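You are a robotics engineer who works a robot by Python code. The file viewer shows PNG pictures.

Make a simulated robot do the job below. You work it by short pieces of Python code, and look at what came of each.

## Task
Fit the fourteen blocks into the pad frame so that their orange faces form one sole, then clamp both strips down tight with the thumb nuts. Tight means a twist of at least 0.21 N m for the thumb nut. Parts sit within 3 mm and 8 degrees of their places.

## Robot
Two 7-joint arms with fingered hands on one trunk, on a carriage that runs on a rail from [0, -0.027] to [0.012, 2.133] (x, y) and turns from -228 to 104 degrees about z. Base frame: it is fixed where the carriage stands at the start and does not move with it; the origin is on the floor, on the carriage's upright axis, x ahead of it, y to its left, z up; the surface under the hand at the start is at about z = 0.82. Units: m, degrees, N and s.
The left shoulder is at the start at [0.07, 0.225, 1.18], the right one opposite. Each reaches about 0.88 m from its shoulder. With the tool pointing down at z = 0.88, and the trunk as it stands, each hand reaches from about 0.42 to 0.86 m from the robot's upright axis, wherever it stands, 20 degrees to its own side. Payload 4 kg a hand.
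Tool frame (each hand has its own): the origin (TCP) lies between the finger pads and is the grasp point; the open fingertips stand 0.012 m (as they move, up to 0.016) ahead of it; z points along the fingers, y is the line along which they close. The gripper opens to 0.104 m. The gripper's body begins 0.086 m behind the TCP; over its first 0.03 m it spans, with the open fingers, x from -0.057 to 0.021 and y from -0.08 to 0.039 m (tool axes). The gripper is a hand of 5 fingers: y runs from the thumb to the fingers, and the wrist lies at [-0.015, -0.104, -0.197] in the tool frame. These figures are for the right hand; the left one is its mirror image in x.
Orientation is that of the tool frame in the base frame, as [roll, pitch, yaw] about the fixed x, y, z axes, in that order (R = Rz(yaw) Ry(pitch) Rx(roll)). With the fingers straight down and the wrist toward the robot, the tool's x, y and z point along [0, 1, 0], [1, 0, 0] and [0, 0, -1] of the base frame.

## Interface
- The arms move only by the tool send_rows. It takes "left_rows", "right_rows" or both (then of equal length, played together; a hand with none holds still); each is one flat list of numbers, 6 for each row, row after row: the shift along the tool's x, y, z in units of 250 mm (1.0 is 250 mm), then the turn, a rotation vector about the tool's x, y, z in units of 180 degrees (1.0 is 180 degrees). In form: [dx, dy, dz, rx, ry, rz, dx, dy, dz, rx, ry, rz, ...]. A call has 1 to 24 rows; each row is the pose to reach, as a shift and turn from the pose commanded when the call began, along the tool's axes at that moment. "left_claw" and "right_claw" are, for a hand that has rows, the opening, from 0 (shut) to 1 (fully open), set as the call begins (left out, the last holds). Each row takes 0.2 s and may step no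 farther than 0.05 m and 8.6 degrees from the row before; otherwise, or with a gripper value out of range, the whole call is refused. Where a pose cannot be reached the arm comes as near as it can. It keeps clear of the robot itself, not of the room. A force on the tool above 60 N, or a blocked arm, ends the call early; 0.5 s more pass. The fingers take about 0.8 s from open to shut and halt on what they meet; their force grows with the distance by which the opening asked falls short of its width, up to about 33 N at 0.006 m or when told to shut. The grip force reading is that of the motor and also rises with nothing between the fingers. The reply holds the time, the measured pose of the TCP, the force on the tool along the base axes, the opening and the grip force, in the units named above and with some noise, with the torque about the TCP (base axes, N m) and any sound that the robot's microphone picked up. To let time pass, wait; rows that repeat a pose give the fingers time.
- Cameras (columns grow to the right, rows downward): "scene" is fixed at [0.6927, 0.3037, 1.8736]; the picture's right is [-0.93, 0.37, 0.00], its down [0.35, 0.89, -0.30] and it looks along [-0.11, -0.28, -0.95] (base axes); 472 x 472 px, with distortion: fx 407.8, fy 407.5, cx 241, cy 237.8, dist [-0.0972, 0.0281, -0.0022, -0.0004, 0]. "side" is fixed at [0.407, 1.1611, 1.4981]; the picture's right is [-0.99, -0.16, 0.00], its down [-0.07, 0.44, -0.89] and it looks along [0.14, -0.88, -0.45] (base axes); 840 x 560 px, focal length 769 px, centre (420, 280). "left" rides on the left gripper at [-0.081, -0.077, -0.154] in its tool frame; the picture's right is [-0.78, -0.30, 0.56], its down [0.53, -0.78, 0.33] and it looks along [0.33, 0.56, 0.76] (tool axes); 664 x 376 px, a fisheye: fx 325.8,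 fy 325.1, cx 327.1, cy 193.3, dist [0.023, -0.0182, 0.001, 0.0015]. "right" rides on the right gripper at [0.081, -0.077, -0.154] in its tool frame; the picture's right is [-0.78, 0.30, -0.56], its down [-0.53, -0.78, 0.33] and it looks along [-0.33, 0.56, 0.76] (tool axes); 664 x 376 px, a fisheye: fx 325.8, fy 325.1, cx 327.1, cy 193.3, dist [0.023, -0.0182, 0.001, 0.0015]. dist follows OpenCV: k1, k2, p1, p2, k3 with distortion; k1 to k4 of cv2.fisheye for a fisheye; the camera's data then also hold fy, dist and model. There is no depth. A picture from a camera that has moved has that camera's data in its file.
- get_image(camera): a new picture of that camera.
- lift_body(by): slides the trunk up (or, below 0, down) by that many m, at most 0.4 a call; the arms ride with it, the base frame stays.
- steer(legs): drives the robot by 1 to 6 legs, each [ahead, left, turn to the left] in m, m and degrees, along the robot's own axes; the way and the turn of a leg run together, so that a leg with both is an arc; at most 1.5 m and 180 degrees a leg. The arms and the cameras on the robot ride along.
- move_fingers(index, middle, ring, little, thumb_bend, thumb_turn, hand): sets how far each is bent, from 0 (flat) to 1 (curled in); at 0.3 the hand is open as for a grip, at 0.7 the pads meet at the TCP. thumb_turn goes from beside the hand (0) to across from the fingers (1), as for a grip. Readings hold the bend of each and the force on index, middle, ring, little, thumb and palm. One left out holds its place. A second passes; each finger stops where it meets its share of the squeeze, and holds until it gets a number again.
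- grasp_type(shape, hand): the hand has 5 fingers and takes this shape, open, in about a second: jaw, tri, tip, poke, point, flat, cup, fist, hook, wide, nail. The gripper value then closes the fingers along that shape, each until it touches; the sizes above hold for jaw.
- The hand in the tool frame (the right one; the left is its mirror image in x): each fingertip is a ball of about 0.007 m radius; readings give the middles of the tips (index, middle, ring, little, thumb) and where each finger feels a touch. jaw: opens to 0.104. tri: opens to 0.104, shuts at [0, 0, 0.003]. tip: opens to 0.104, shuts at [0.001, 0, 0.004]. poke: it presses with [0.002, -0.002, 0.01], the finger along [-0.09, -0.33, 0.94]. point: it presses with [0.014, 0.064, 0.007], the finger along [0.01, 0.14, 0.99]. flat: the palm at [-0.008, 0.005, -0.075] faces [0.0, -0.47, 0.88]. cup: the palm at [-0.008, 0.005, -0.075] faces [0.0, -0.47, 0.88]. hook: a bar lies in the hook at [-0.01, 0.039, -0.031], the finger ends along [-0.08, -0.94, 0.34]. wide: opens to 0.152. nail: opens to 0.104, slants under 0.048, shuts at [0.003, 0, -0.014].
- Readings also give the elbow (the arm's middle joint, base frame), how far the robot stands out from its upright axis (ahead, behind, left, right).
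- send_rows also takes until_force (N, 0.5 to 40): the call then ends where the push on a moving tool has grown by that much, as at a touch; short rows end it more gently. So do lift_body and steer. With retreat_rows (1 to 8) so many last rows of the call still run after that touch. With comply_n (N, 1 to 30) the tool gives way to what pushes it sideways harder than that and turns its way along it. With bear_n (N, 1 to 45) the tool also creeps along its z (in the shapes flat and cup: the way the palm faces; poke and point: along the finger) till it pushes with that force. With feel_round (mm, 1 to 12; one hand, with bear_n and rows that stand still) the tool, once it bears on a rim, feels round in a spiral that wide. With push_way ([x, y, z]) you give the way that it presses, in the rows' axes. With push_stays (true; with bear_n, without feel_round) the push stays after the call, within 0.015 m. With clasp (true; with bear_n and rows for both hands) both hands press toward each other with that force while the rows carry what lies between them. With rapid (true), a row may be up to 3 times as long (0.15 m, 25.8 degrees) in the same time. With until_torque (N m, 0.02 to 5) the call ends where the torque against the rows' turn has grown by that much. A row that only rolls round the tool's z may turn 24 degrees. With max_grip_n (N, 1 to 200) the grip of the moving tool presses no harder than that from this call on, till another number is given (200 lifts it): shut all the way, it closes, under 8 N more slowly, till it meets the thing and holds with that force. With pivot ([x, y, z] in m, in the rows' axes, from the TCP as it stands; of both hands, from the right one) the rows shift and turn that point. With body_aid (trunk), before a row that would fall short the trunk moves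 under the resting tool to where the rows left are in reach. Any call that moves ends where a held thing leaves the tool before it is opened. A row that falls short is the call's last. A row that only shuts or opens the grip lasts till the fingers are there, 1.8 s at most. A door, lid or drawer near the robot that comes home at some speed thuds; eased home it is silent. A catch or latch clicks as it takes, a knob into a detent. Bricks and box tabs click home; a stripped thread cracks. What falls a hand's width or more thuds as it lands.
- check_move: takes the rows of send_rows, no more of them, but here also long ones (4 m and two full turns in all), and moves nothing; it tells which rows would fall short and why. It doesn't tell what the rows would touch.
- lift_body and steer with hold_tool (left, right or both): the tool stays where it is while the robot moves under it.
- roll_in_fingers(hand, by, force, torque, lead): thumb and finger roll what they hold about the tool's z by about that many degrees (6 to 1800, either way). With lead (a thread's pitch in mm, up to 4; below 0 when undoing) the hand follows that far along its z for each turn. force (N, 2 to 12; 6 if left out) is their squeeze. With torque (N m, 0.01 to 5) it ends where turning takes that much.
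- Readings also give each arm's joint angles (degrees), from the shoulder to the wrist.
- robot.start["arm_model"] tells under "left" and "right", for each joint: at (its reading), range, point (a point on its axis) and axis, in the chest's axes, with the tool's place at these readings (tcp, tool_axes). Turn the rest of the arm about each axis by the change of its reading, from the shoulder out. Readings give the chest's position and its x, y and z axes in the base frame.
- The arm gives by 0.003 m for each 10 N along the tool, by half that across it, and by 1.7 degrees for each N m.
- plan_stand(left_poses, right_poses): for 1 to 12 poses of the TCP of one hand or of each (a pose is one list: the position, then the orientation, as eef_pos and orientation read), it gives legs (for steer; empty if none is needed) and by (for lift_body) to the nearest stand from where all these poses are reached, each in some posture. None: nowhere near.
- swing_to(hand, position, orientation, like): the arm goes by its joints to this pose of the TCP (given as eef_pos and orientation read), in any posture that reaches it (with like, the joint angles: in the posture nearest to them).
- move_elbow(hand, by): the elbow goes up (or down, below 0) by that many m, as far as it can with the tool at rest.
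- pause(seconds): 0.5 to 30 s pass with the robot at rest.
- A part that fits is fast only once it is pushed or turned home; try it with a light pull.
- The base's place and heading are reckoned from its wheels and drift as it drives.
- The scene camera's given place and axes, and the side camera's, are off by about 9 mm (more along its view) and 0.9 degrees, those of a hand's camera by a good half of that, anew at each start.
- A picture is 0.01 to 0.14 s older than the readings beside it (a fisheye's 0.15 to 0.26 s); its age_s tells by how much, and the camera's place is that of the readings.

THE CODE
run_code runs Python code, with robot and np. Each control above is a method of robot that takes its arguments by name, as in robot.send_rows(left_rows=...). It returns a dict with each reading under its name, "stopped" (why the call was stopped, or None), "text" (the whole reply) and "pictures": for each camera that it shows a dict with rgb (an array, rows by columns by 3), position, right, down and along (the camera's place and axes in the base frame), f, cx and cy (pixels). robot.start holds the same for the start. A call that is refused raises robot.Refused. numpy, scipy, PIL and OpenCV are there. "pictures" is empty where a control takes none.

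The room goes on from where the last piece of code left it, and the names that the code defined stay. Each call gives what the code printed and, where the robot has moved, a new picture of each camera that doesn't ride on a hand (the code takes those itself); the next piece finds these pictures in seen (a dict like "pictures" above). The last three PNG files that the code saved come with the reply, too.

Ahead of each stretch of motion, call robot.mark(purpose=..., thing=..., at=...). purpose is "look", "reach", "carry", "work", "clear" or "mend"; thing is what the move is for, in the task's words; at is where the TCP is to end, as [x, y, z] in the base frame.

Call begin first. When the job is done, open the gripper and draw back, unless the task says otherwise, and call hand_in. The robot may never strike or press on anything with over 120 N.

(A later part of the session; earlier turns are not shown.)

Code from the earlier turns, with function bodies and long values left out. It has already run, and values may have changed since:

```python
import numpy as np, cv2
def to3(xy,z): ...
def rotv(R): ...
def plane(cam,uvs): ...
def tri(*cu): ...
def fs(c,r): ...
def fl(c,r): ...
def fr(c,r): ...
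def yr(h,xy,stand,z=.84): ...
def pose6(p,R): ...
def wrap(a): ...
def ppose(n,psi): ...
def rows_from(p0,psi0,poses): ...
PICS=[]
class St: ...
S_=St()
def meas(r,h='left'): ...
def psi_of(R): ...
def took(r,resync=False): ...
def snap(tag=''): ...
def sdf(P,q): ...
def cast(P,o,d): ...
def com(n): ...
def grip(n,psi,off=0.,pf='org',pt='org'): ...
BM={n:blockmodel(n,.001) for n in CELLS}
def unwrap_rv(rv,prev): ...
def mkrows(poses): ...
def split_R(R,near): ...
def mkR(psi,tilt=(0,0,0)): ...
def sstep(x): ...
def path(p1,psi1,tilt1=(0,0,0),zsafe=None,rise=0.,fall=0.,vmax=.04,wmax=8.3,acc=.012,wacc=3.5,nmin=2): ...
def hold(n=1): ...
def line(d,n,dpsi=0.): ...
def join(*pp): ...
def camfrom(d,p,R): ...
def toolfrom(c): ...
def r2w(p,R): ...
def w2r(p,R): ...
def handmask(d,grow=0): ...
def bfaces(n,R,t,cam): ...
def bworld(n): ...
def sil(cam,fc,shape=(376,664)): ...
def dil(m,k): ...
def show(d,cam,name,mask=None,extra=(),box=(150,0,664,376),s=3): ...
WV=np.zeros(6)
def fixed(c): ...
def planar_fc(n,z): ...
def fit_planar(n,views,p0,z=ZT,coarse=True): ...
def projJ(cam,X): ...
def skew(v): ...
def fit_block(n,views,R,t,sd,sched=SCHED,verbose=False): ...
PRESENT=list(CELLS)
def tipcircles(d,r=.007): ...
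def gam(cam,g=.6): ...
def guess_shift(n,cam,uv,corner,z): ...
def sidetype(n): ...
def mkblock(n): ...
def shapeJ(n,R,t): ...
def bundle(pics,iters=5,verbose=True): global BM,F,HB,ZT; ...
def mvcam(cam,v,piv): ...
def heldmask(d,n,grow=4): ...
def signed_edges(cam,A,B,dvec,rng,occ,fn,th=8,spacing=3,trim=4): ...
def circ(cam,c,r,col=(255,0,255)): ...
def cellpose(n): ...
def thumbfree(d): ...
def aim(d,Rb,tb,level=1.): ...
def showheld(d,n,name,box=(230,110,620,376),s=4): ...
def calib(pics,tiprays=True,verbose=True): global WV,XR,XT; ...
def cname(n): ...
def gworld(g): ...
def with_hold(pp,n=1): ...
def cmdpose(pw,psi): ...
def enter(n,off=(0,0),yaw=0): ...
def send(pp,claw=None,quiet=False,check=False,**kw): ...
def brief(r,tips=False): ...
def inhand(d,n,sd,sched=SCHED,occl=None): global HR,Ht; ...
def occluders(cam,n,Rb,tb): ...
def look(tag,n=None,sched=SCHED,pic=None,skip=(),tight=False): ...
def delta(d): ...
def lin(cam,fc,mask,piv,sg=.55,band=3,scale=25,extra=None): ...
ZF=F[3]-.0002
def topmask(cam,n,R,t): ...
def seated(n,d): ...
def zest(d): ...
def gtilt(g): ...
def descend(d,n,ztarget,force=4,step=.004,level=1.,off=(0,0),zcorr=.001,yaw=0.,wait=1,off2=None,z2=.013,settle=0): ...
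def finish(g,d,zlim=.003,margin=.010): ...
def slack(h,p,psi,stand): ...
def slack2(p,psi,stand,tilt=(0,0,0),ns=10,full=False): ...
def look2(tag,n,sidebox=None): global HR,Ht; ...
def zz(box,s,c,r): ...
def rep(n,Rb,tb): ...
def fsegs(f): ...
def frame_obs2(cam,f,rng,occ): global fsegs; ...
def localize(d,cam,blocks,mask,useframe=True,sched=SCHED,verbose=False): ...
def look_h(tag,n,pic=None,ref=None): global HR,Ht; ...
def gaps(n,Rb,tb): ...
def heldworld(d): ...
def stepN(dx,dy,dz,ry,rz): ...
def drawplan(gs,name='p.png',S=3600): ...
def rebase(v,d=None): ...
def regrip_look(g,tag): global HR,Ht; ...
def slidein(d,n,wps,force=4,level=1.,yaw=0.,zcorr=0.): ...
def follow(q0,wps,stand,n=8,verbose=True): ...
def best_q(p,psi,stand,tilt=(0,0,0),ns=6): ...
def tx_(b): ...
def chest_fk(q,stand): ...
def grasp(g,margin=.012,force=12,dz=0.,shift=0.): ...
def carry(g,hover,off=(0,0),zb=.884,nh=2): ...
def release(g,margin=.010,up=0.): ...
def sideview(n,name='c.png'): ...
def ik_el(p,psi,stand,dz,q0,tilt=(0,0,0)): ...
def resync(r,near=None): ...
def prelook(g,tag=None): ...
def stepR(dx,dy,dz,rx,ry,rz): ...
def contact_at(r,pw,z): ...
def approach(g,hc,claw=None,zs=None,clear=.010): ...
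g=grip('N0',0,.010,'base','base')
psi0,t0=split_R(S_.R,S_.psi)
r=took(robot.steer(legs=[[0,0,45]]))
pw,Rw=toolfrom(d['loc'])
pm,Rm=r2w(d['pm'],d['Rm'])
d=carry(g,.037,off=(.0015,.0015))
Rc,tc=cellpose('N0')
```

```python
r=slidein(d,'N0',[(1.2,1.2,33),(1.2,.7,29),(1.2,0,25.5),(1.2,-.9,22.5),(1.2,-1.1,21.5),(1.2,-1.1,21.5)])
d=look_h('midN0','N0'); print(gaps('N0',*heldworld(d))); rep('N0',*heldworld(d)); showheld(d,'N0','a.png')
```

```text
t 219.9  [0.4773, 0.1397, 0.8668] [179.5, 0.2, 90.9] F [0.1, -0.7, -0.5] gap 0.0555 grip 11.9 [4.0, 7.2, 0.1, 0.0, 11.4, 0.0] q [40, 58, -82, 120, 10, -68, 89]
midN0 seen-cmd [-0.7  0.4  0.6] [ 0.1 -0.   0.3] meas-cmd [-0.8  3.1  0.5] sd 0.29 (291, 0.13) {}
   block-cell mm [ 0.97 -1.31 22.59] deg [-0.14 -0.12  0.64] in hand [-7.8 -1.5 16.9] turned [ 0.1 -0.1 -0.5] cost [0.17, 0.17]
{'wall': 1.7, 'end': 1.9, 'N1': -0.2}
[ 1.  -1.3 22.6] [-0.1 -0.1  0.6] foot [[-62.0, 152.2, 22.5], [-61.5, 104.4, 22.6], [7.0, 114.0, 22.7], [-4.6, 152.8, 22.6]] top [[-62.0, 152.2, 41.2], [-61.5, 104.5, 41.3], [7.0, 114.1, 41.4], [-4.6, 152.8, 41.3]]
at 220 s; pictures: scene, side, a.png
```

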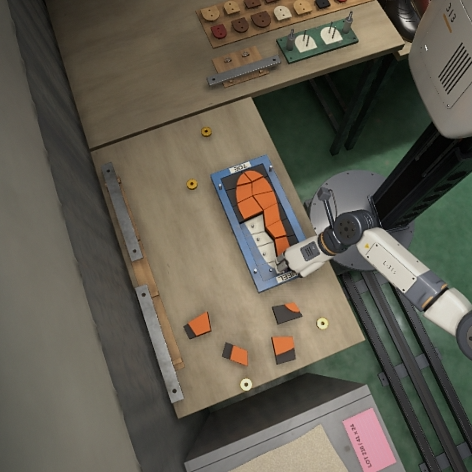

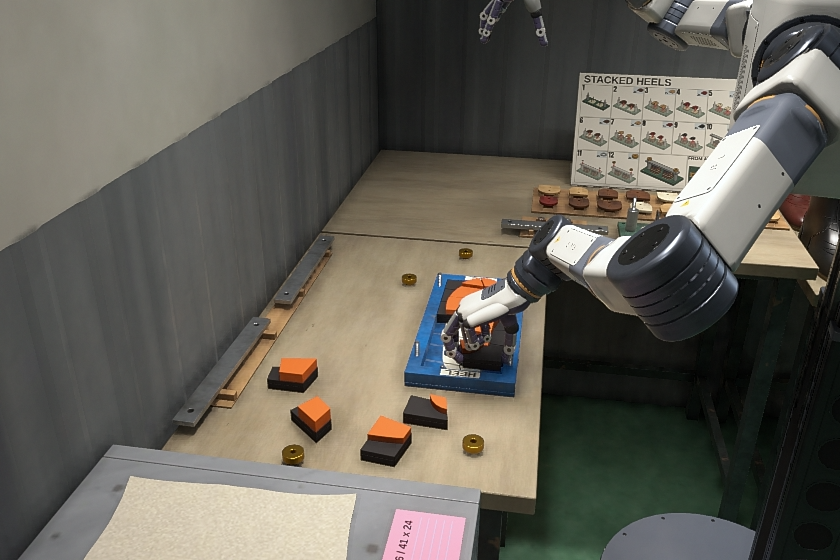

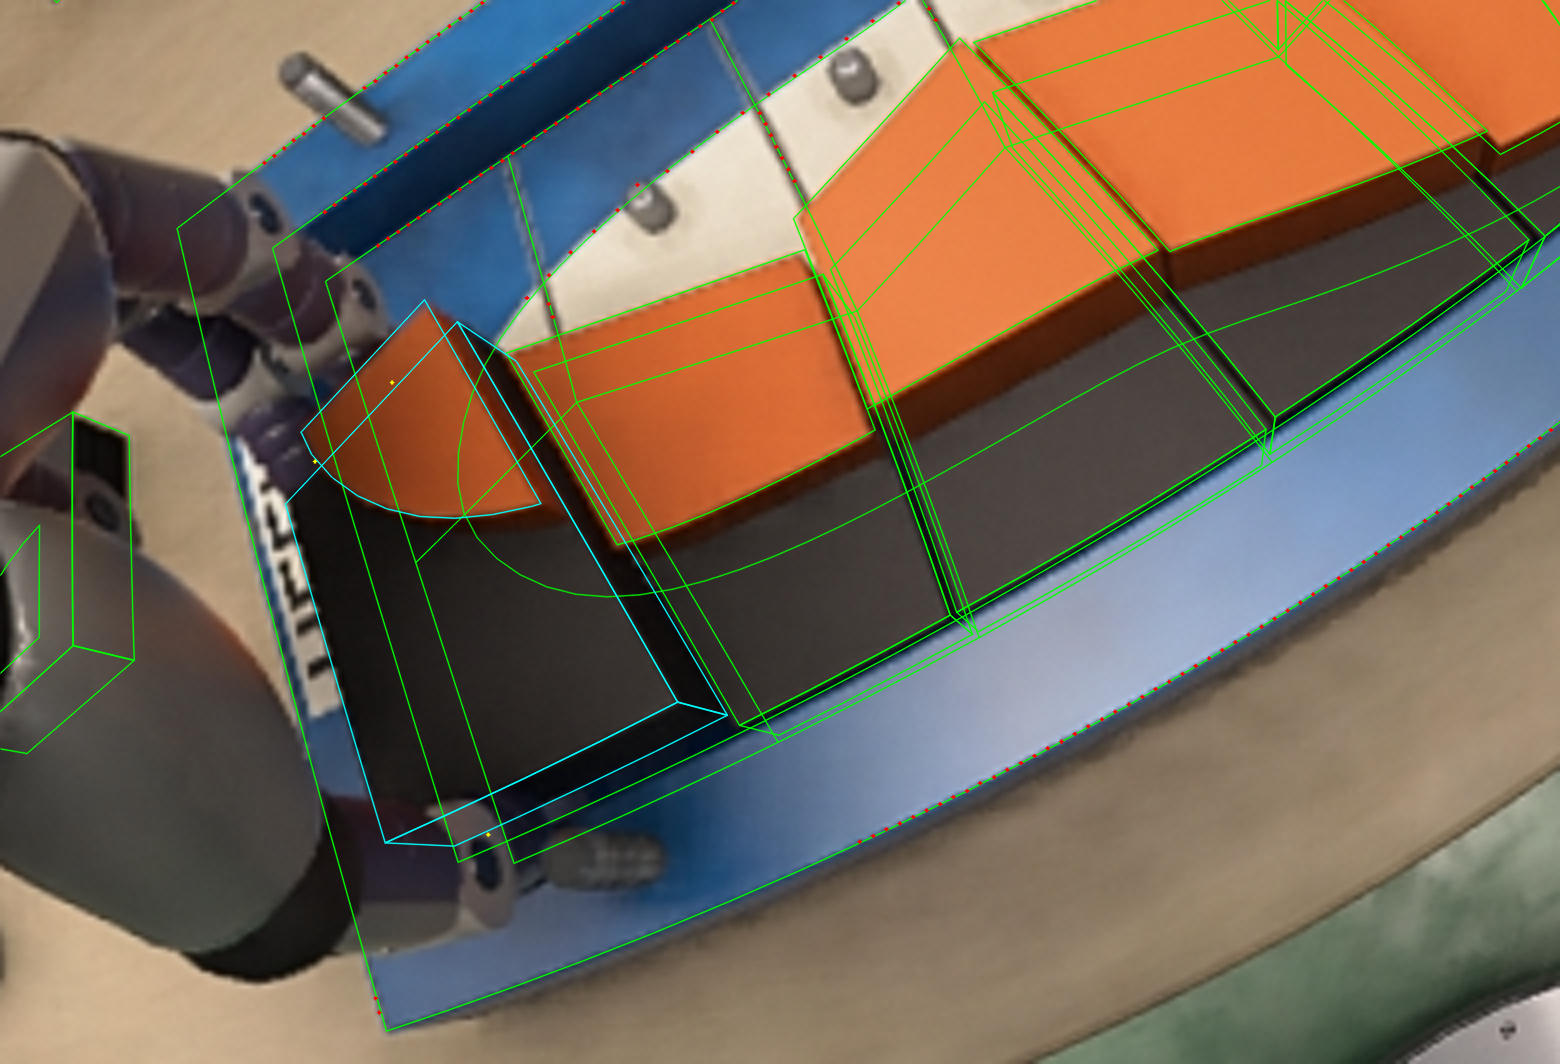

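```python
r=slidein(d,'N0',[(1.,-.5,22),(1.,-.5,20.5),(.9,-.5,18),(.6,-.4,15.5),(.3,-.3,13.2),(.3,-.3,13.2)],yaw=-.1)
d=look_h('lowN0','N0'); print(gaps('N0',*heldworld(d))); rep('N0',*heldworld(d)); showheld(d,'N0','a.png')
def inside(n,d,lim=.0172):
    Rb,tb=heldworld(d); z=(to3(BM[n]['base'],0)@Rb.T+tb)[:,2]-ZF
    return z.max()<lim and np.abs(d['err'][:2]).max()<.0015 and np.abs(d['rerr'][:2]).max()<3
if inside('N0',d):
    d2,e=release(g,.006,.001); show(d2,d2['loc'],'b.png',box=(230,110,620,376),s=4); sideview('N0')
```

```text
t 221.4  [0.4764, 0.1396, 0.8587] [179.6, 0.0, 89.8] F [0.1, -0.1, 2.7] gap 0.0556 grip 11.9 [3.9, 7.5, 0.0, 0.0, 14.5, 0.0] q [40, 58, -82, 118, 10, -66, 88]
lowN0 seen-cmd [-0.9 -0.5  1.6] [ 0. -0.  0.] meas-cmd [-1.2  2.   1.7] sd 0.3 (336, 0.13) {}
   block-cell mm [-0.51 -1.02 14.32] deg [ 0.21  0.8  -0.15] in hand [-7.6 -2.  16.8] turned [ 0.8  0.3 -0.2] cost [0.16, 0.16]
{'wall': 0.4, 'end': 1.8, 'N1': 0.6}
[-0.5 -1.  14.3] [ 0.2  0.8 -0.1] foot [[-63.2, 152.9, 14.8], [-63.3, 105.2, 14.7], [5.3, 113.8, 13.7], [-5.7, 152.7, 14.0]] top [[-62.9, 152.8, 33.5], [-63.1, 105.1, 33.4], [5.6, 113.8, 32.4], [-5.5, 152.6, 32.7]]
t 222.8  [0.4762, 0.1396, 0.8584] [179.6, 0.0, 89.8] F [-0.4, -0.7, 0.2] gap 0.0749 grip 0.1 [0.0, 0.0, 0.0, 0.0, 0.4, 0.0] q [40, 58, -82, 118, 10, -66, 88]
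relN0 seen-cmd [-0.9 -0.5 -0.2] [ 0. -0.  0.] meas-cmd [-1.4  2.   0.4] sd 0.3 (310, 0.14) {}
   seated? N0 flat: [-0.2  0.3 -0. ] 0.3 0.33  on the pin: [-1.5 -2.3  9. ] 0.44
at 223 s; pictures: scene, side, a.png, b.png, c.png
```

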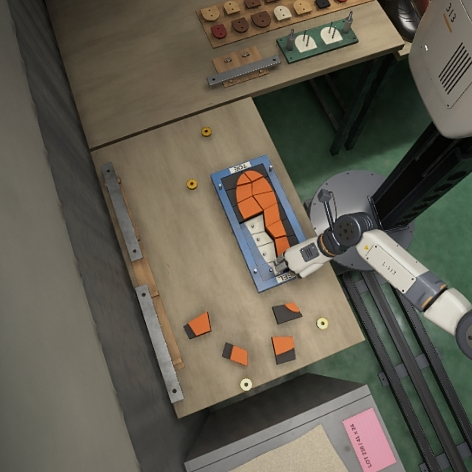

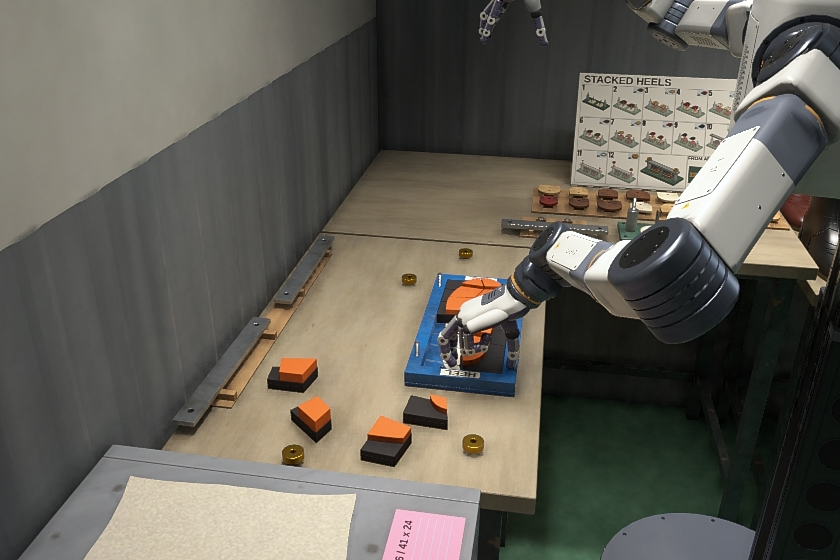

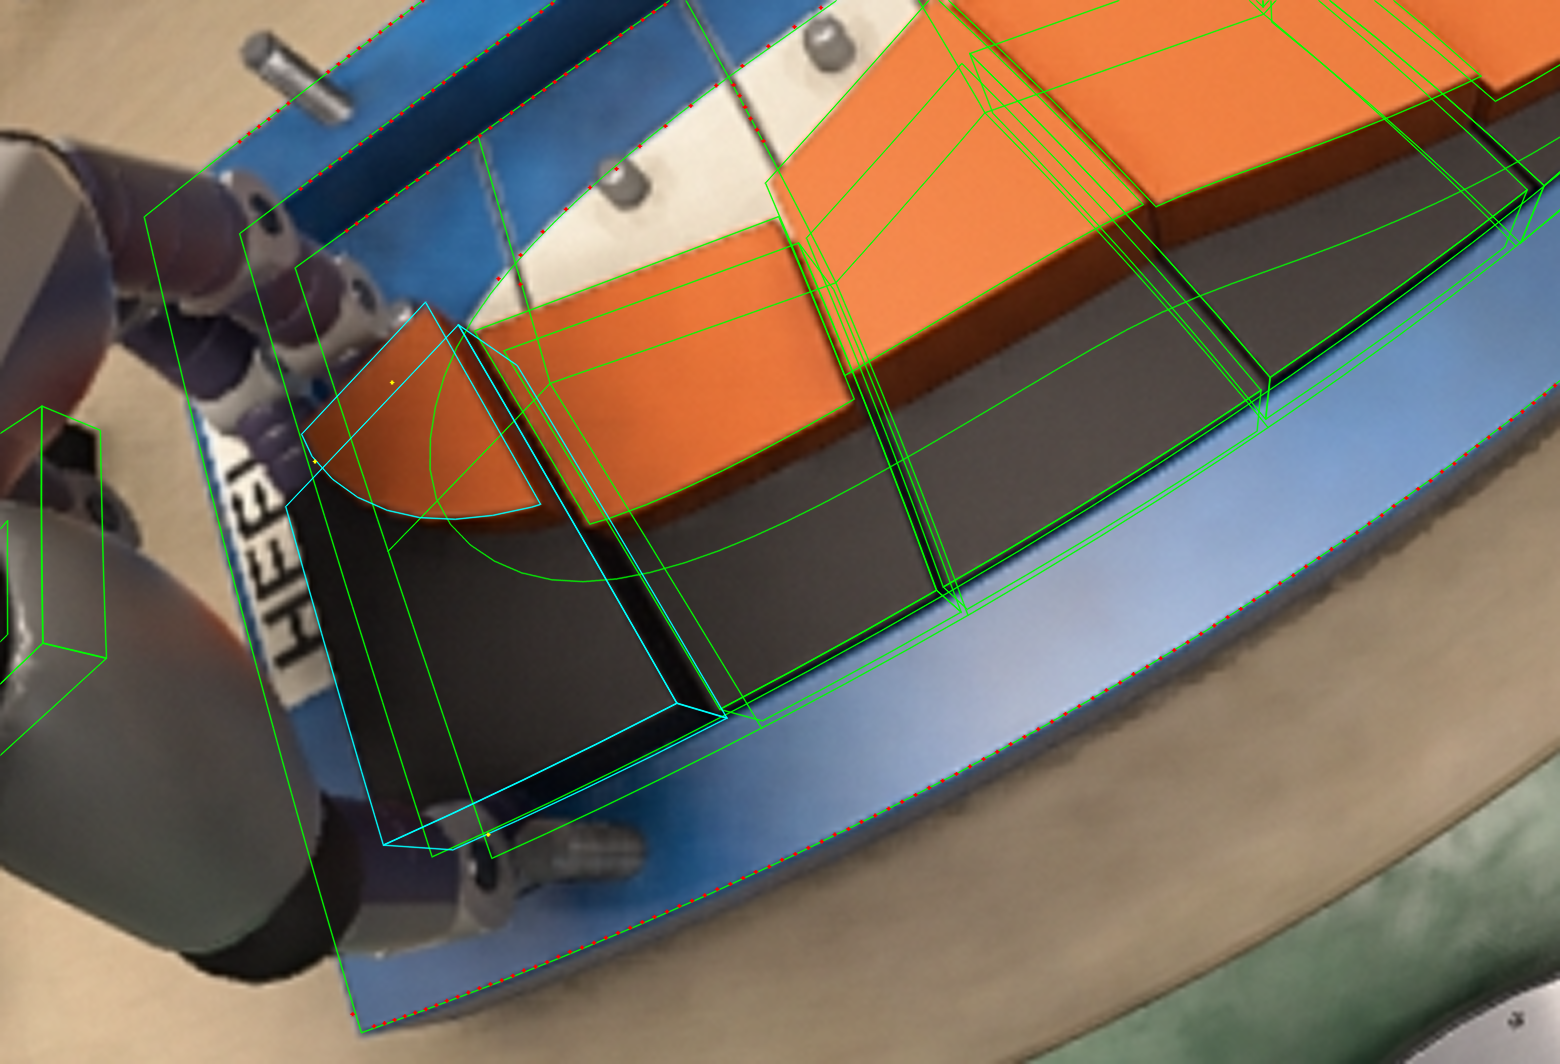

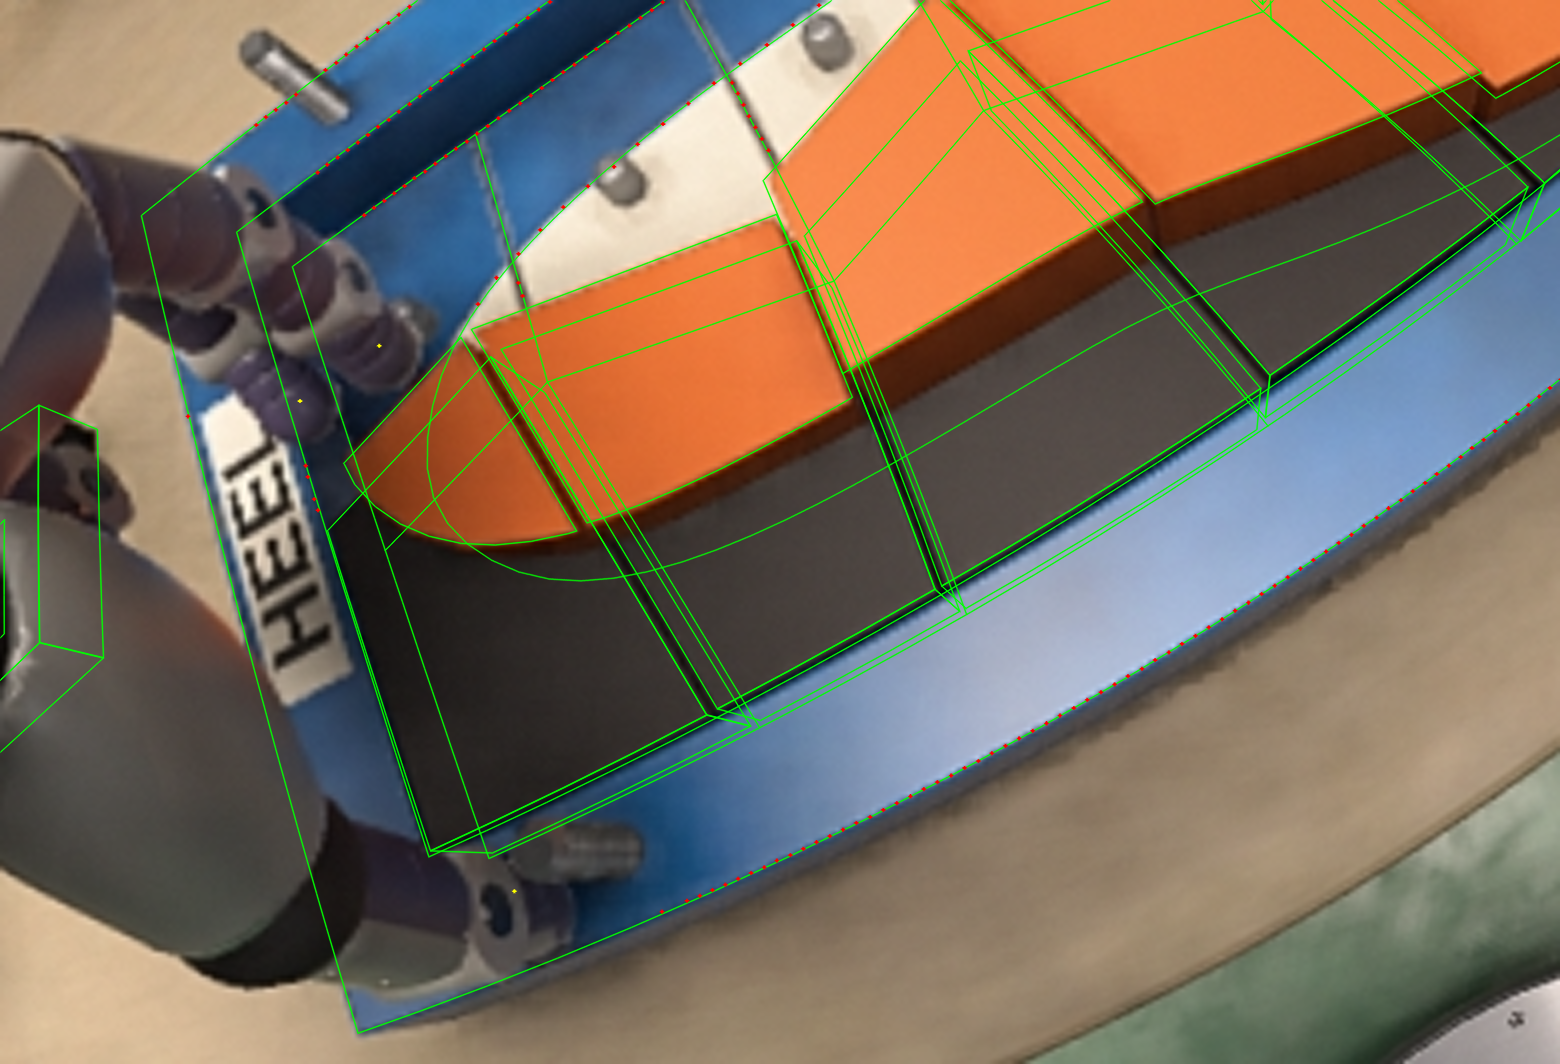

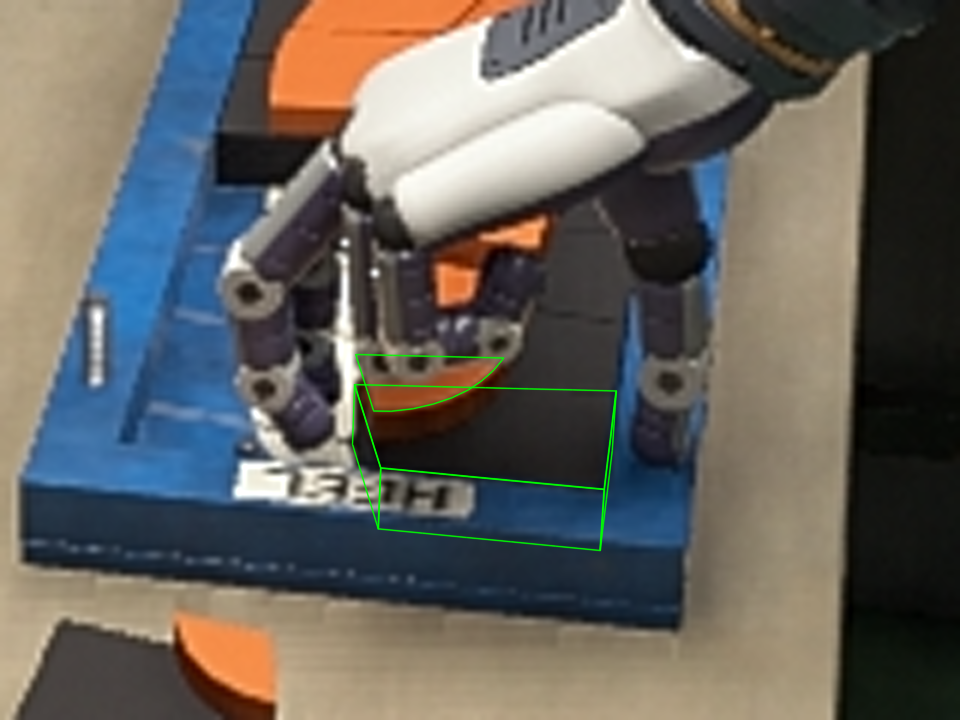

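```python
for n,pss in (('F3',(0,-2,-5,-8)),('F2',(0,6,9,12)),('F1',(0,-5,-8))):
    for ps in pss:
        for off in (-.002,0,.002):
            g_=grip(n,ps,off); print(n,ps,off,g_['ang'],round(g_['w'],4),((g_['balls']+BM[n]['c'])*1000).round(1).tolist())
```

```text
F3 0 -0.002 [8, 8, -16] 0.0471 [[53.0, -9.0], [50.5, 8.0], [-9.4, -0.5]]
F3 0 0 [8, 8, -16] 0.0462 [[52.7, -7.0], [50.2, 10.0], [-8.8, 1.5]]
F3 0 0.002 [8, 8, -16] 0.0453 [[52.4, -5.0], [49.9, 12.0], [-8.2, 3.5]]
F3 -2 -0.002 [10, 10, -14] 0.0469 [[53.1, -10.0], [50.6, 7.1], [-9.1, 0.7]]
F3 -2 0 [10, 10, -14] 0.046 [[52.7, -7.9], [50.3, 9.1], [-8.4, 2.7]]
F3 -2 0.002 [10, 10, -14] 0.0451 [[52.5, -5.9], [50.0, 11.2], [-7.9, 4.7]]
F3 -5 -0.002 [12, 13, -11] 0.0467 [[53.2, -11.4], [50.7, 5.8], [-8.5, 2.5]]
F3 -5 0 [13, 13, -11] 0.0459 [[53.0, -9.4], [50.5, 7.9], [-7.9, 4.4]]
F3 -5 0.002 [13, 13, -11] 0.045 [[52.7, -7.4], [50.2, 9.9], [-7.3, 6.4]]
F3 -8 -0.002 [15, 16, -8] 0.0467 [[53.4, -13.0], [50.9, 4.5], [-8.0, 4.2]]
F3 -8 0 [15, 16, -8] 0.0459 [[53.2, -10.9], [50.7, 6.6], [-7.4, 6.2]]
F3 -8 0.002 [16, 16, -8] 0.045 [[52.9, -8.9], [50.4, 8.7], [-6.8, 8.1]]
F2 0 -0.002 [3, 1, 17] 0.0394 [[47.8, 32.3], [47.4, 49.3], [-5.8, 40.8]]
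F2 0 0 [3, 1, 17] 0.04 [[47.8, 34.3], [47.4, 51.3], [-6.4, 42.8]]
F2 0 0.002 [1, 1, 17] 0.0406 [[47.7, 36.3], [47.4, 53.3], [-7.1, 44.8]]
F2 6 -0.002 [-3, -5, 11] 0.0387 [[47.8, 34.4], [47.5, 51.4], [-4.8, 37.4]]
F2 6 0 [-5, -5, 11] 0.0392 [[47.7, 36.4], [47.4, 53.4], [-5.4, 39.3]]
F2 6 0.002 [-5, -4, 11] 0.0398 [[47.7, 38.4], [47.3, 55.4], [-6.0, 41.3]]
F2 9 -0.002 [-6, -8, 8] 0.0385 [[47.8, 35.3], [47.5, 52.5], [-4.2, 35.7]]
F2 9 0 [-8, -7, 8] 0.039 [[47.7, 37.4], [47.4, 54.5], [-4.9, 37.6]]
F2 9 0.002 [-8, -7, 8] 0.0396 [[47.6, 39.4], [47.3, 56.5], [-5.5, 39.6]]
F2 12 -0.002 [-11, -10, 5] 0.0384 [[47.7, 36.3], [47.4, 53.6], [-3.7, 34.1]]
F2 12 0 [-11, -10, 5] 0.039 [[47.7, 38.4], [47.4, 55.7], [-4.3, 36.0]]
F2 12 0.002 [-11, -10, 5] 0.0396 [[47.7, 40.4], [47.3, 57.7], [-5.0, 37.9]]
F1 0 -0.002 [5, 10, -15] 0.0386 [[46.3, 74.1], [44.2, 91.1], [-7.4, 82.6]]
F1 0 0 [5, 10, -15] 0.0379 [[46.1, 76.1], [43.9, 93.1], [-6.9, 84.6]]
F1 0 0.002 [6, 10, -15] 0.037 [[45.9, 78.1], [43.5, 95.1], [-6.3, 86.6]]
F1 -5 -0.002 [10, 13, -10] 0.0381 [[46.4, 72.5], [44.4, 89.8], [-6.5, 85.7]]
F1 -5 0 [10, 15, -10] 0.0374 [[46.3, 74.5], [44.1, 91.8], [-6.0, 87.7]]
F1 -5 0.002 [10, 15, -10] 0.0367 [[46.1, 76.6], [43.8, 93.8], [-5.6, 89.6]]
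F1 -8 -0.002 [12, 16, -7] 0.0382 [[46.6, 71.5], [44.6, 88.9], [-6.1, 87.5]]
F1 -8 0 [13, 18, -7] 0.0374 [[46.4, 73.6], [44.3, 91.0], [-5.6, 89.4]]
F1 -8 0.002 [13, 18, -7] 0.0365 [[46.1, 75.6], [43.9, 93.1], [-5.1, 91.4]]
at 223 s; pictures: none, as the robot has not moved
```

```python
g=grip('F3',-3,-.001); g['near']=0; g['tx']=0.
ok=approach(g,.0295,claw=(g['wmax']+.022)/.104); print(ok)
d=PICS[-1]; show(d,d['loc'],'a.png',s=3)
```

```text
t 225.6  [0.7595, 0.1978, 0.8744] [179.9, 0.0, 92.6] F [-1.3, -1.8, 0.4] gap 0.074 grip 0.0 [0.0, 0.0, 0.1, 0.0, 0.0, 0.1] q [59, 37, -76, 57, 45, -43, 46]
preF3 seen-cmd [ 1.6  1.4 -0.9] [ 0.  -0.1 -0.2] meas-cmd [ 0.6  1.6 -0.5] sd 1.15 None {}
   block moved mm [-0.   0.7] deg 0.0 [0.1]
True
at 226 s; pictures: scene, side, a.png
```

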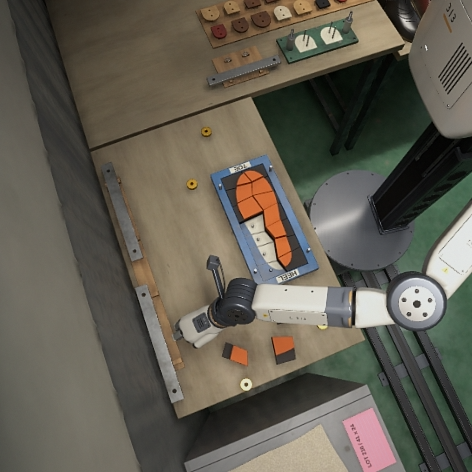

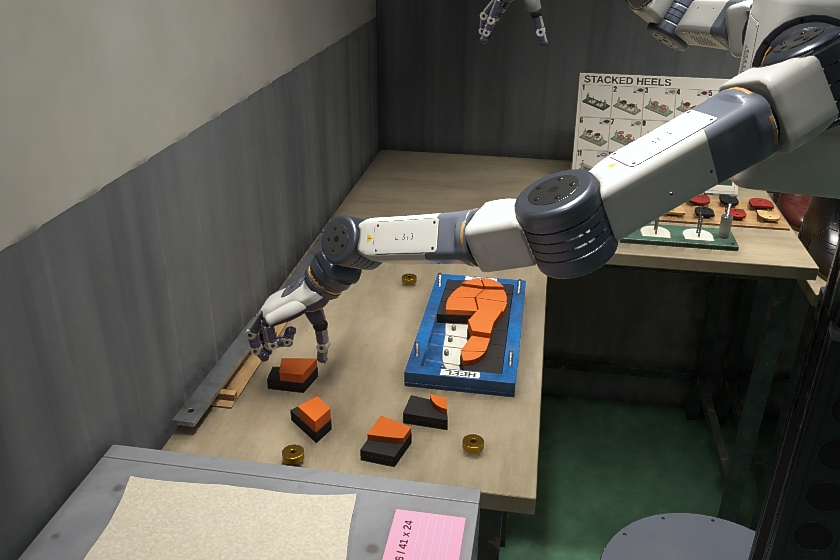

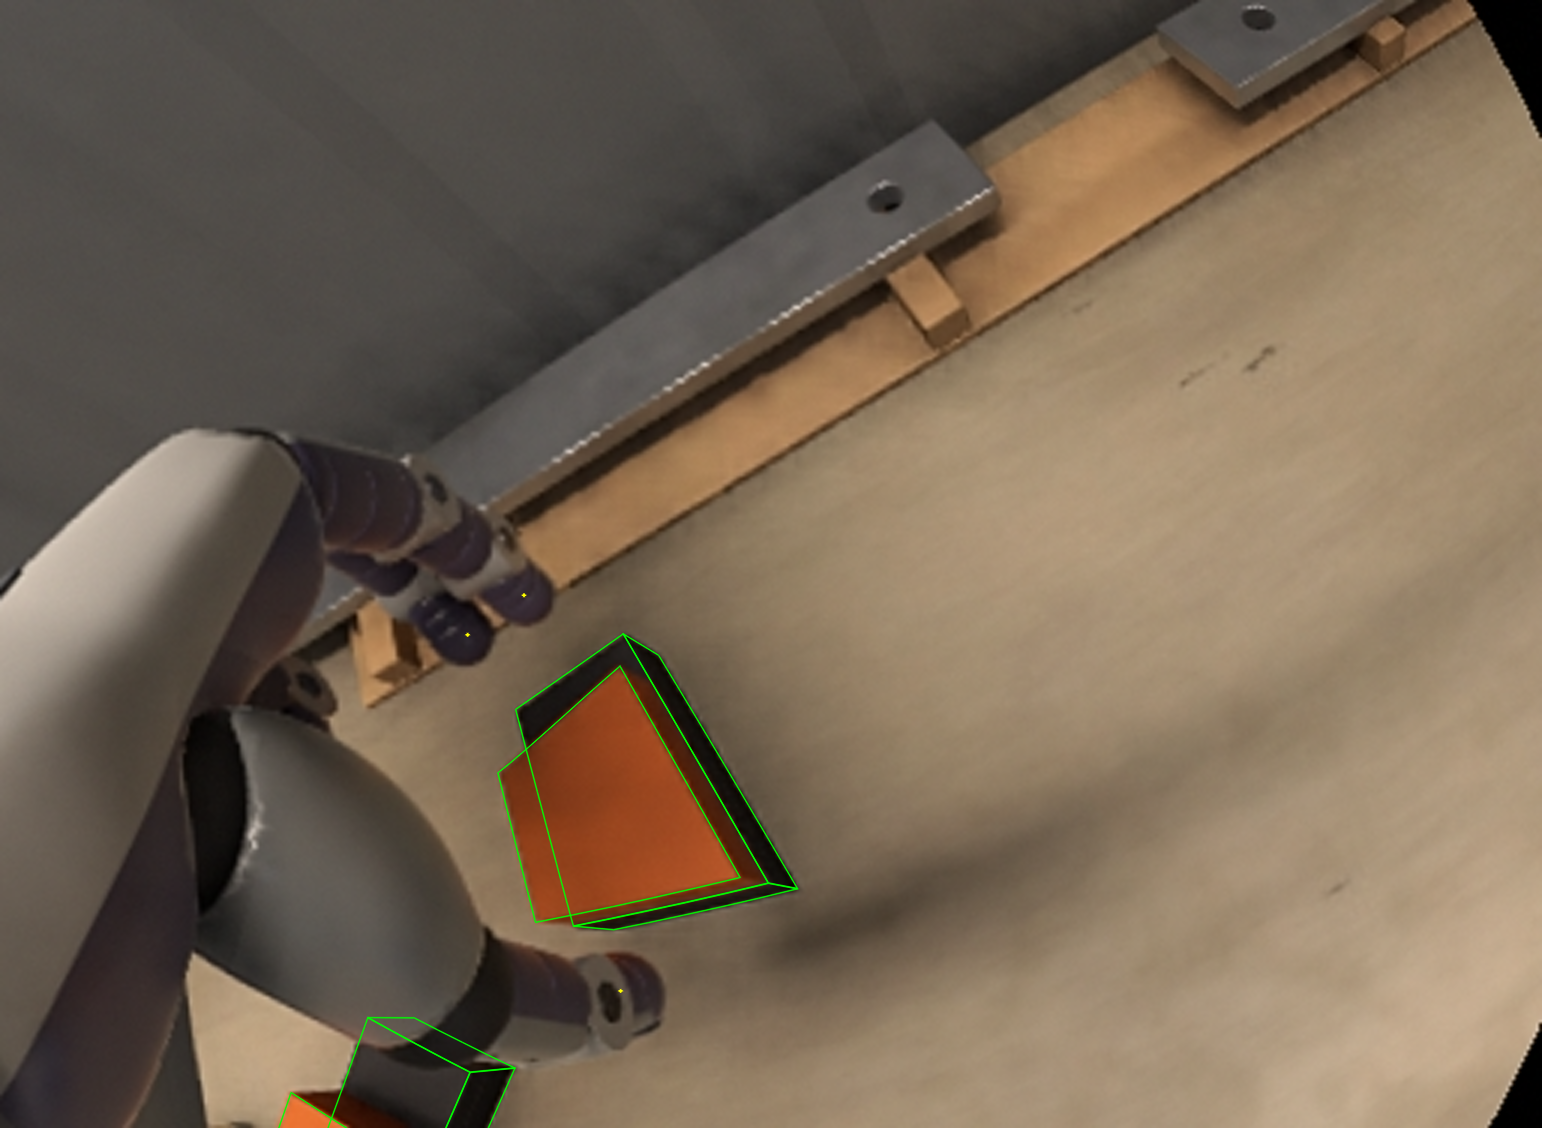

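```python
ok=grasp(g,margin=.012,dz=.001); print(ok)
d=PICS[-1]; showheld(d,'F3','b.png')
if ok:
    d=carry(g,.042,off=(.002,.001)); showheld(d,'F3','a.png')
    Rc,tc=cellpose('F3')
    for ox in (-.001,-.0005,0,.002):
        for oy in (0,.0007,.0015): print(ox,oy,gaps('F3',Rc,tc+[ox,oy,0]))
```

```text
t 227.2  [0.7561, 0.1975, 0.8532] [179.9, 0.0, 92.6] F [-0.8, -0.1, 0.4] gap 0.063 grip 0.0 [0.1, 0.0, 0.1, 0.0, 0.0, 0.0] q [58, 35, -76, 54, 44, -41, 46]
t 229.2  [0.7563, 0.1979, 0.8529] [179.9, 0.0, 92.6] F [-0.1, -0.5, -0.1] gap 0.04 grip 11.4 [6.4, 5.5, 0.0, 0.1, 11.7, 0.1] q [58, 35, -76, 54, 44, -40, 46]
gripF3 seen-cmd [ 0.9  1.1 -1.2] [-0.  -0.1 -0.2] meas-cmd [-1.4  1.9 -0.4] sd 0.73 None {}
   gripped: shift [-2.1 -1.2  0.3] [-0.4  0.7 -0.7] [0.07] in hand [ 0.8  7.1 32.7]
   balls [[19.8, -10.4, 28.7], [18.0, 7.3, 29.1], [-36.1, 0.0, 29.0]] touch [[14.9, -10.0, 29.3], [12.7, 6.4, 29.0], None, None, [-31.4, -0.7, 29.8]]
   w 0.0464 ball-touch z [-0.7, 0.0, -0.7]
True
t 232.5  [0.5304, 0.0041, 0.9033] [179.4, -0.5, 87.6] F [0.1, 0.0, -1.3] gap 0.0393 grip 12.2 [6.2, 5.1, 0.1, 0.0, 11.2, 0.0] q [52, 36, -83, 108, 18, -79, 84]
hovF3 seen-cmd [0.3 1.1 0. ] [0.1 0.2 0.1] meas-cmd [-1.2  3.1  1.3] sd 0.32 (163, 0.05) {}
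   block-cell mm [ 1.82  1.62 41.85] deg [-0.33  0.1   0.63] in hand [ 0.1  6.7 32.8] turned [-0.1 -0.4 -0.5] cost [0.13, 0.13]
{'wall': -0.9, 'N3': 2.6, 'F4': 2.8}
-0.001 0 {'wall': 2.1, 'N3': 0.5, 'F4': 1.7}
-0.001 0.0007 {'wall': 2.1, 'N3': 0.3, 'F4': 2.4}
-0.001 0.0015 {'wall': 2.1, 'N3': 0.1, 'F4': 3.2}
-0.0005 0 {'wall': 1.6, 'N3': 1.0, 'F4': 1.7}
-0.0005 0.0007 {'wall': 1.6, 'N3': 0.8, 'F4': 2.4}
-0.0005 0.0015 {'wall': 1.6, 'N3': 0.6, 'F4': 3.2}
0 0 {'wall': 1.1, 'N3': 1.5, 'F4': 1.7}
0 0.0007 {'wall': 1.1, 'N3': 1.3, 'F4': 2.4}
0 0.0015 {'wall': 1.1, 'N3': 1.0, 'F4': 3.2}
0.002 0 {'wall': -0.9, 'N3': 3.4, 'F4': 1.5}
0.002 0.0007 {'wall': -0.9, 'N3': 3.2, 'F4': 2.2}
0.002 0.0015 {'wall': -0.9, 'N3': 3.0, 'F4': 3.0}
at 233 s; pictures: scene, side, b.png, a.png
```

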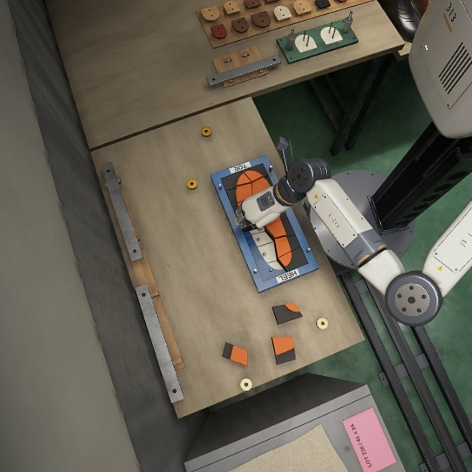

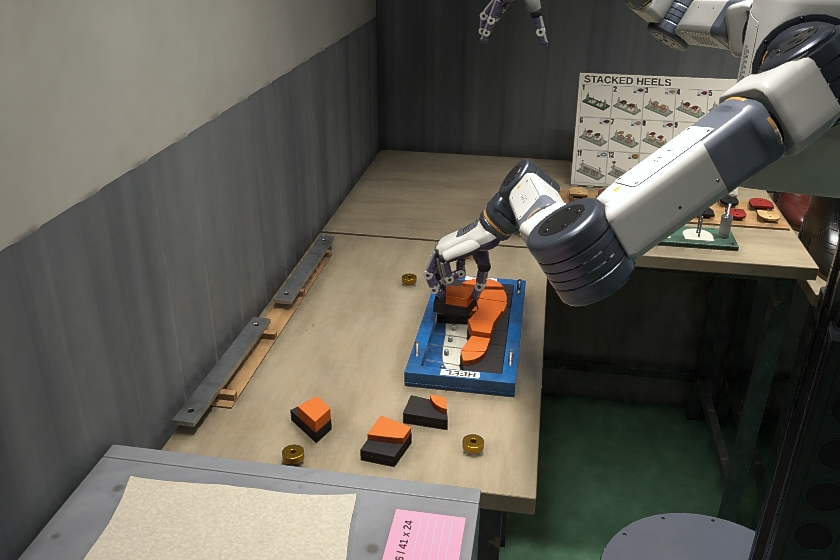

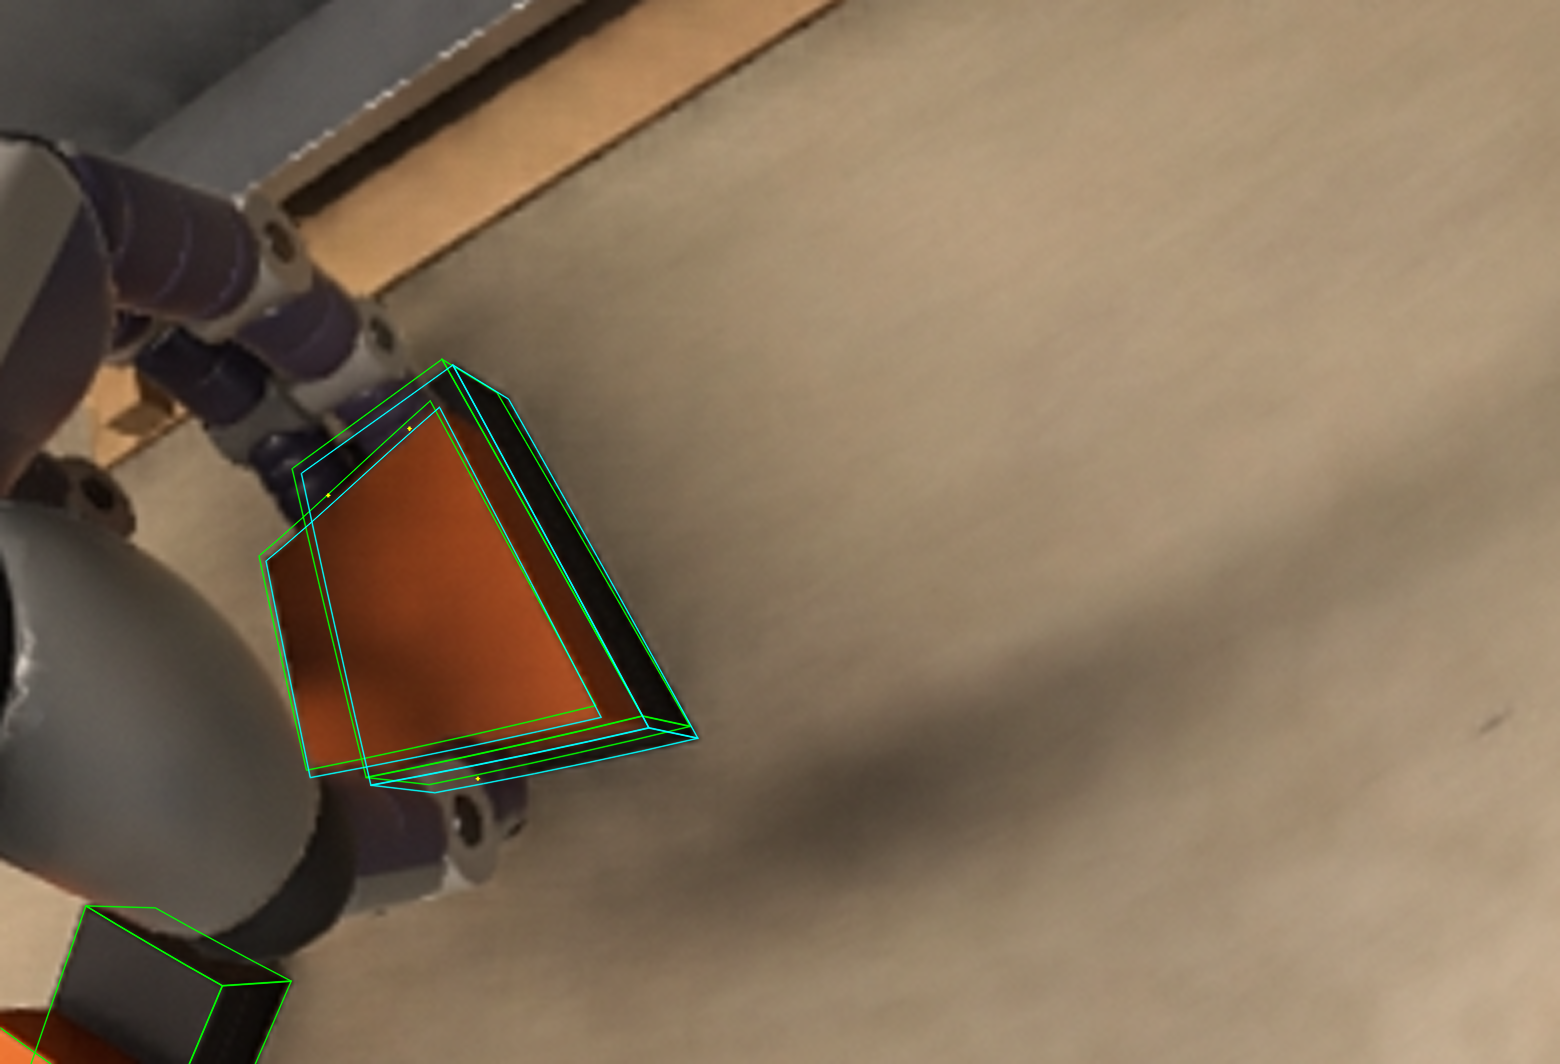

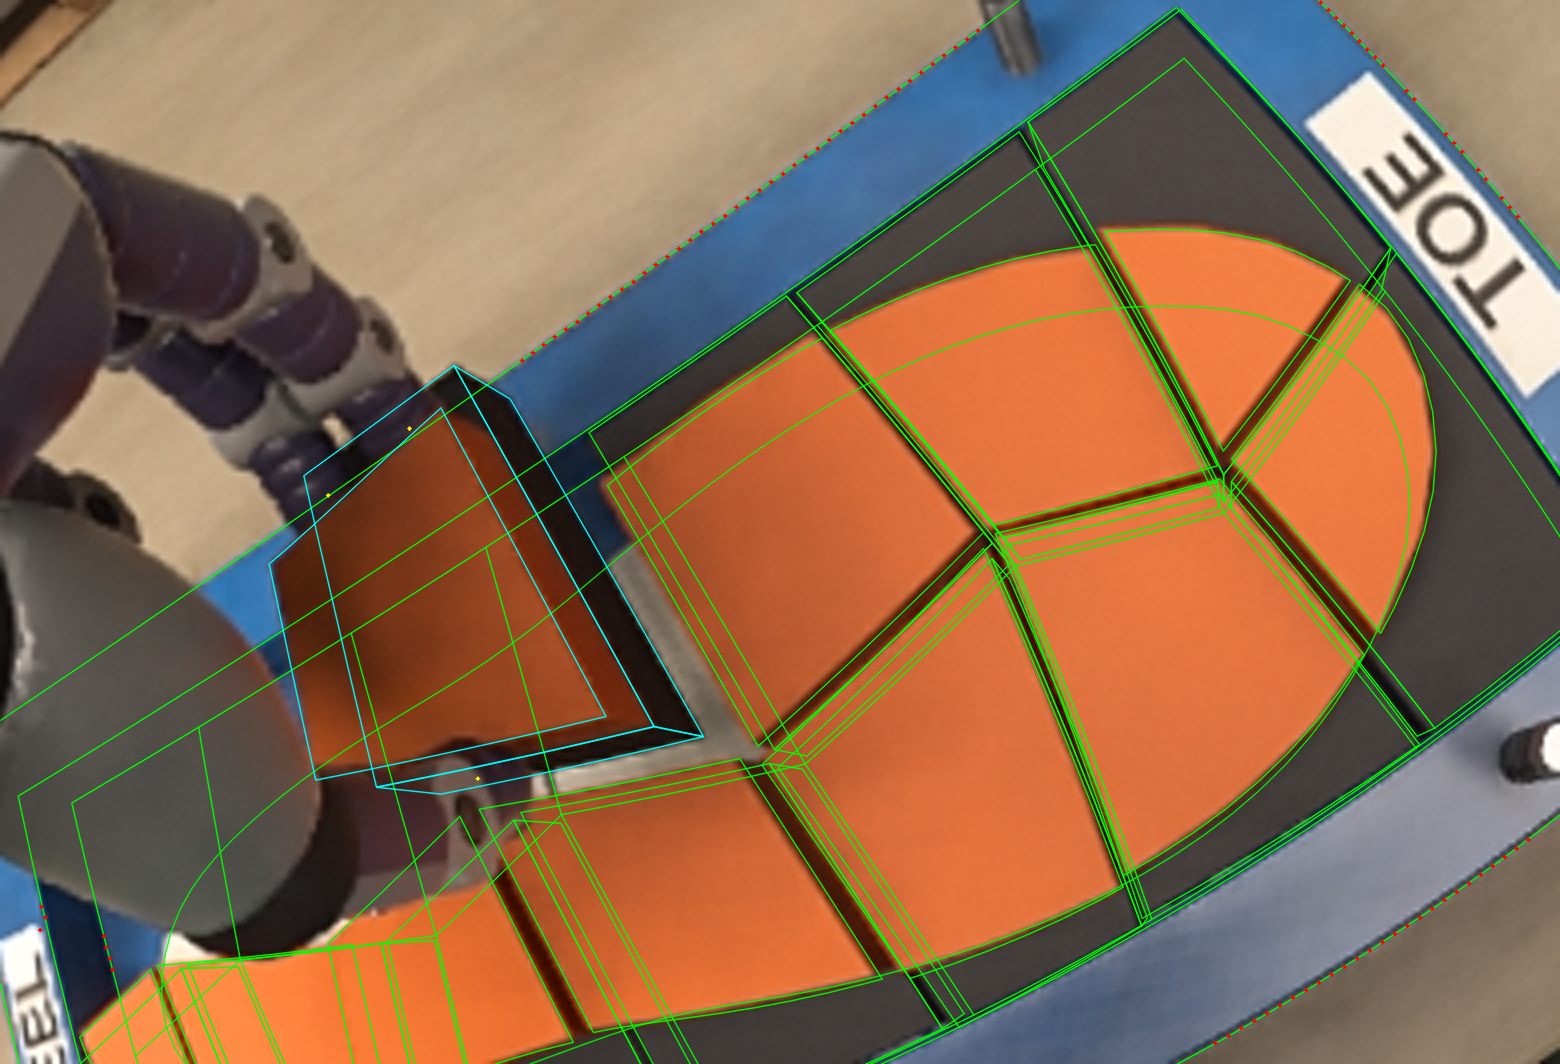

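```python
r=slidein(d,'F3',[(1.6,.9,38),(1.5,.7,33.5),(1.0,.6,30),(0,.5,27),(-.7,.4,24),(-.8,.3,22),(-.8,.3,22)])
d=look_h('midF3','F3'); gp=gaps('F3',*heldworld(d)); print(gp); rep('F3',*heldworld(d)); showheld(d,'F3','a.png')
if not r['stopped'] and gp['wall']>1.1 and gp['F4']>1.0:
    r=send(with_hold(line([0,0,.0125-d['err'][2]],3)),until_force=4)
    d=look_h('lowF3','F3'); print(gaps('F3',*heldworld(d))); rep('F3',*heldworld(d)); showheld(d,'F3','a.png')
    if inside('F3',d):
        d2,e=release(g,.006,.001); show(d2,d2['loc'],'b.png',box=(230,110,620,376),s=4); sideview('F3')
```

```text
t 234.2  [0.527, 0.0016, 0.8818] [179.0, -0.9, 86.9] F [0.3, -0.3, -1.0] gap 0.0391 grip 12.0 [6.2, 5.1, 0.0, 0.1, 11.3, 0.0] q [50, 35, -84, 106, 16, -77, 84]
midF3 seen-cmd [ 0.4  0.7 -0.6] [ 0.2 -0.1 -0. ] meas-cmd [-2.   2.  -0.4] sd 0.26 (175, 0.04) {}
   block-cell mm [-0.33 -0.2  21.35] deg [-0.19 -0.59 -0.12] in hand [ 0.1  6.9 32.9] turned [-0.3 -0.2 -0.1] cost [0.08, 0.08]
{'wall': 1.4, 'N3': 1.3, 'F4': 1.4}
[-0.3 -0.2 21.4] [-0.2 -0.6 -0.1] foot [[5.3, 25.7, 21.0], [-8.4, -20.5, 21.0], [62.3, -15.8, 21.7], [62.4, 18.7, 21.6]] top [[5.1, 25.7, 39.7], [-8.6, -20.4, 39.7], [62.1, -15.7, 40.4], [62.2, 18.7, 40.3]]
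t 235.5 STOP stopped in row 4 (left hand): the force on the tool changed by as much [0.5287, 0.002, 0.878] [179.0, -0.8, 86.9] F [-0.2, -0.5, 0.8] gap 0.0394 grip 12.1 [6.9, 5.3, 0.1, 0.1, 12.0, 0.0] q [50, 35, -84, 106, 16, -77, 84]
lowF3 seen-cmd [ 1.1  0.8 -0.7] [ 0.1 -0.1  0. ] meas-cmd [-0.3  2.4  0.1] sd 0.26 (181, 0.04) {}
   block-cell mm [ 0.44 -0.41 16.87] deg [-1.62 -0.14 -0.85] in hand [-0.2  7.  32.9] turned [ 0.4 -1.4  0.8] cost [0.08, 0.08]
{'wall': 0.4, 'N3': 1.8, 'F4': 0.8}
[ 0.4 -0.4 16.9] [-1.6 -0.1 -0.8] foot [[6.3, 25.8, 16.1], [-7.9, -20.2, 17.4], [62.9, -16.4, 17.5], [63.4, 18.0, 16.5]] top [[6.3, 26.3, 34.8], [-7.9, -19.7, 36.1], [62.8, -15.8, 36.1], [63.4, 18.6, 35.2]]
at 236 s; pictures: scene, side, a.png
```

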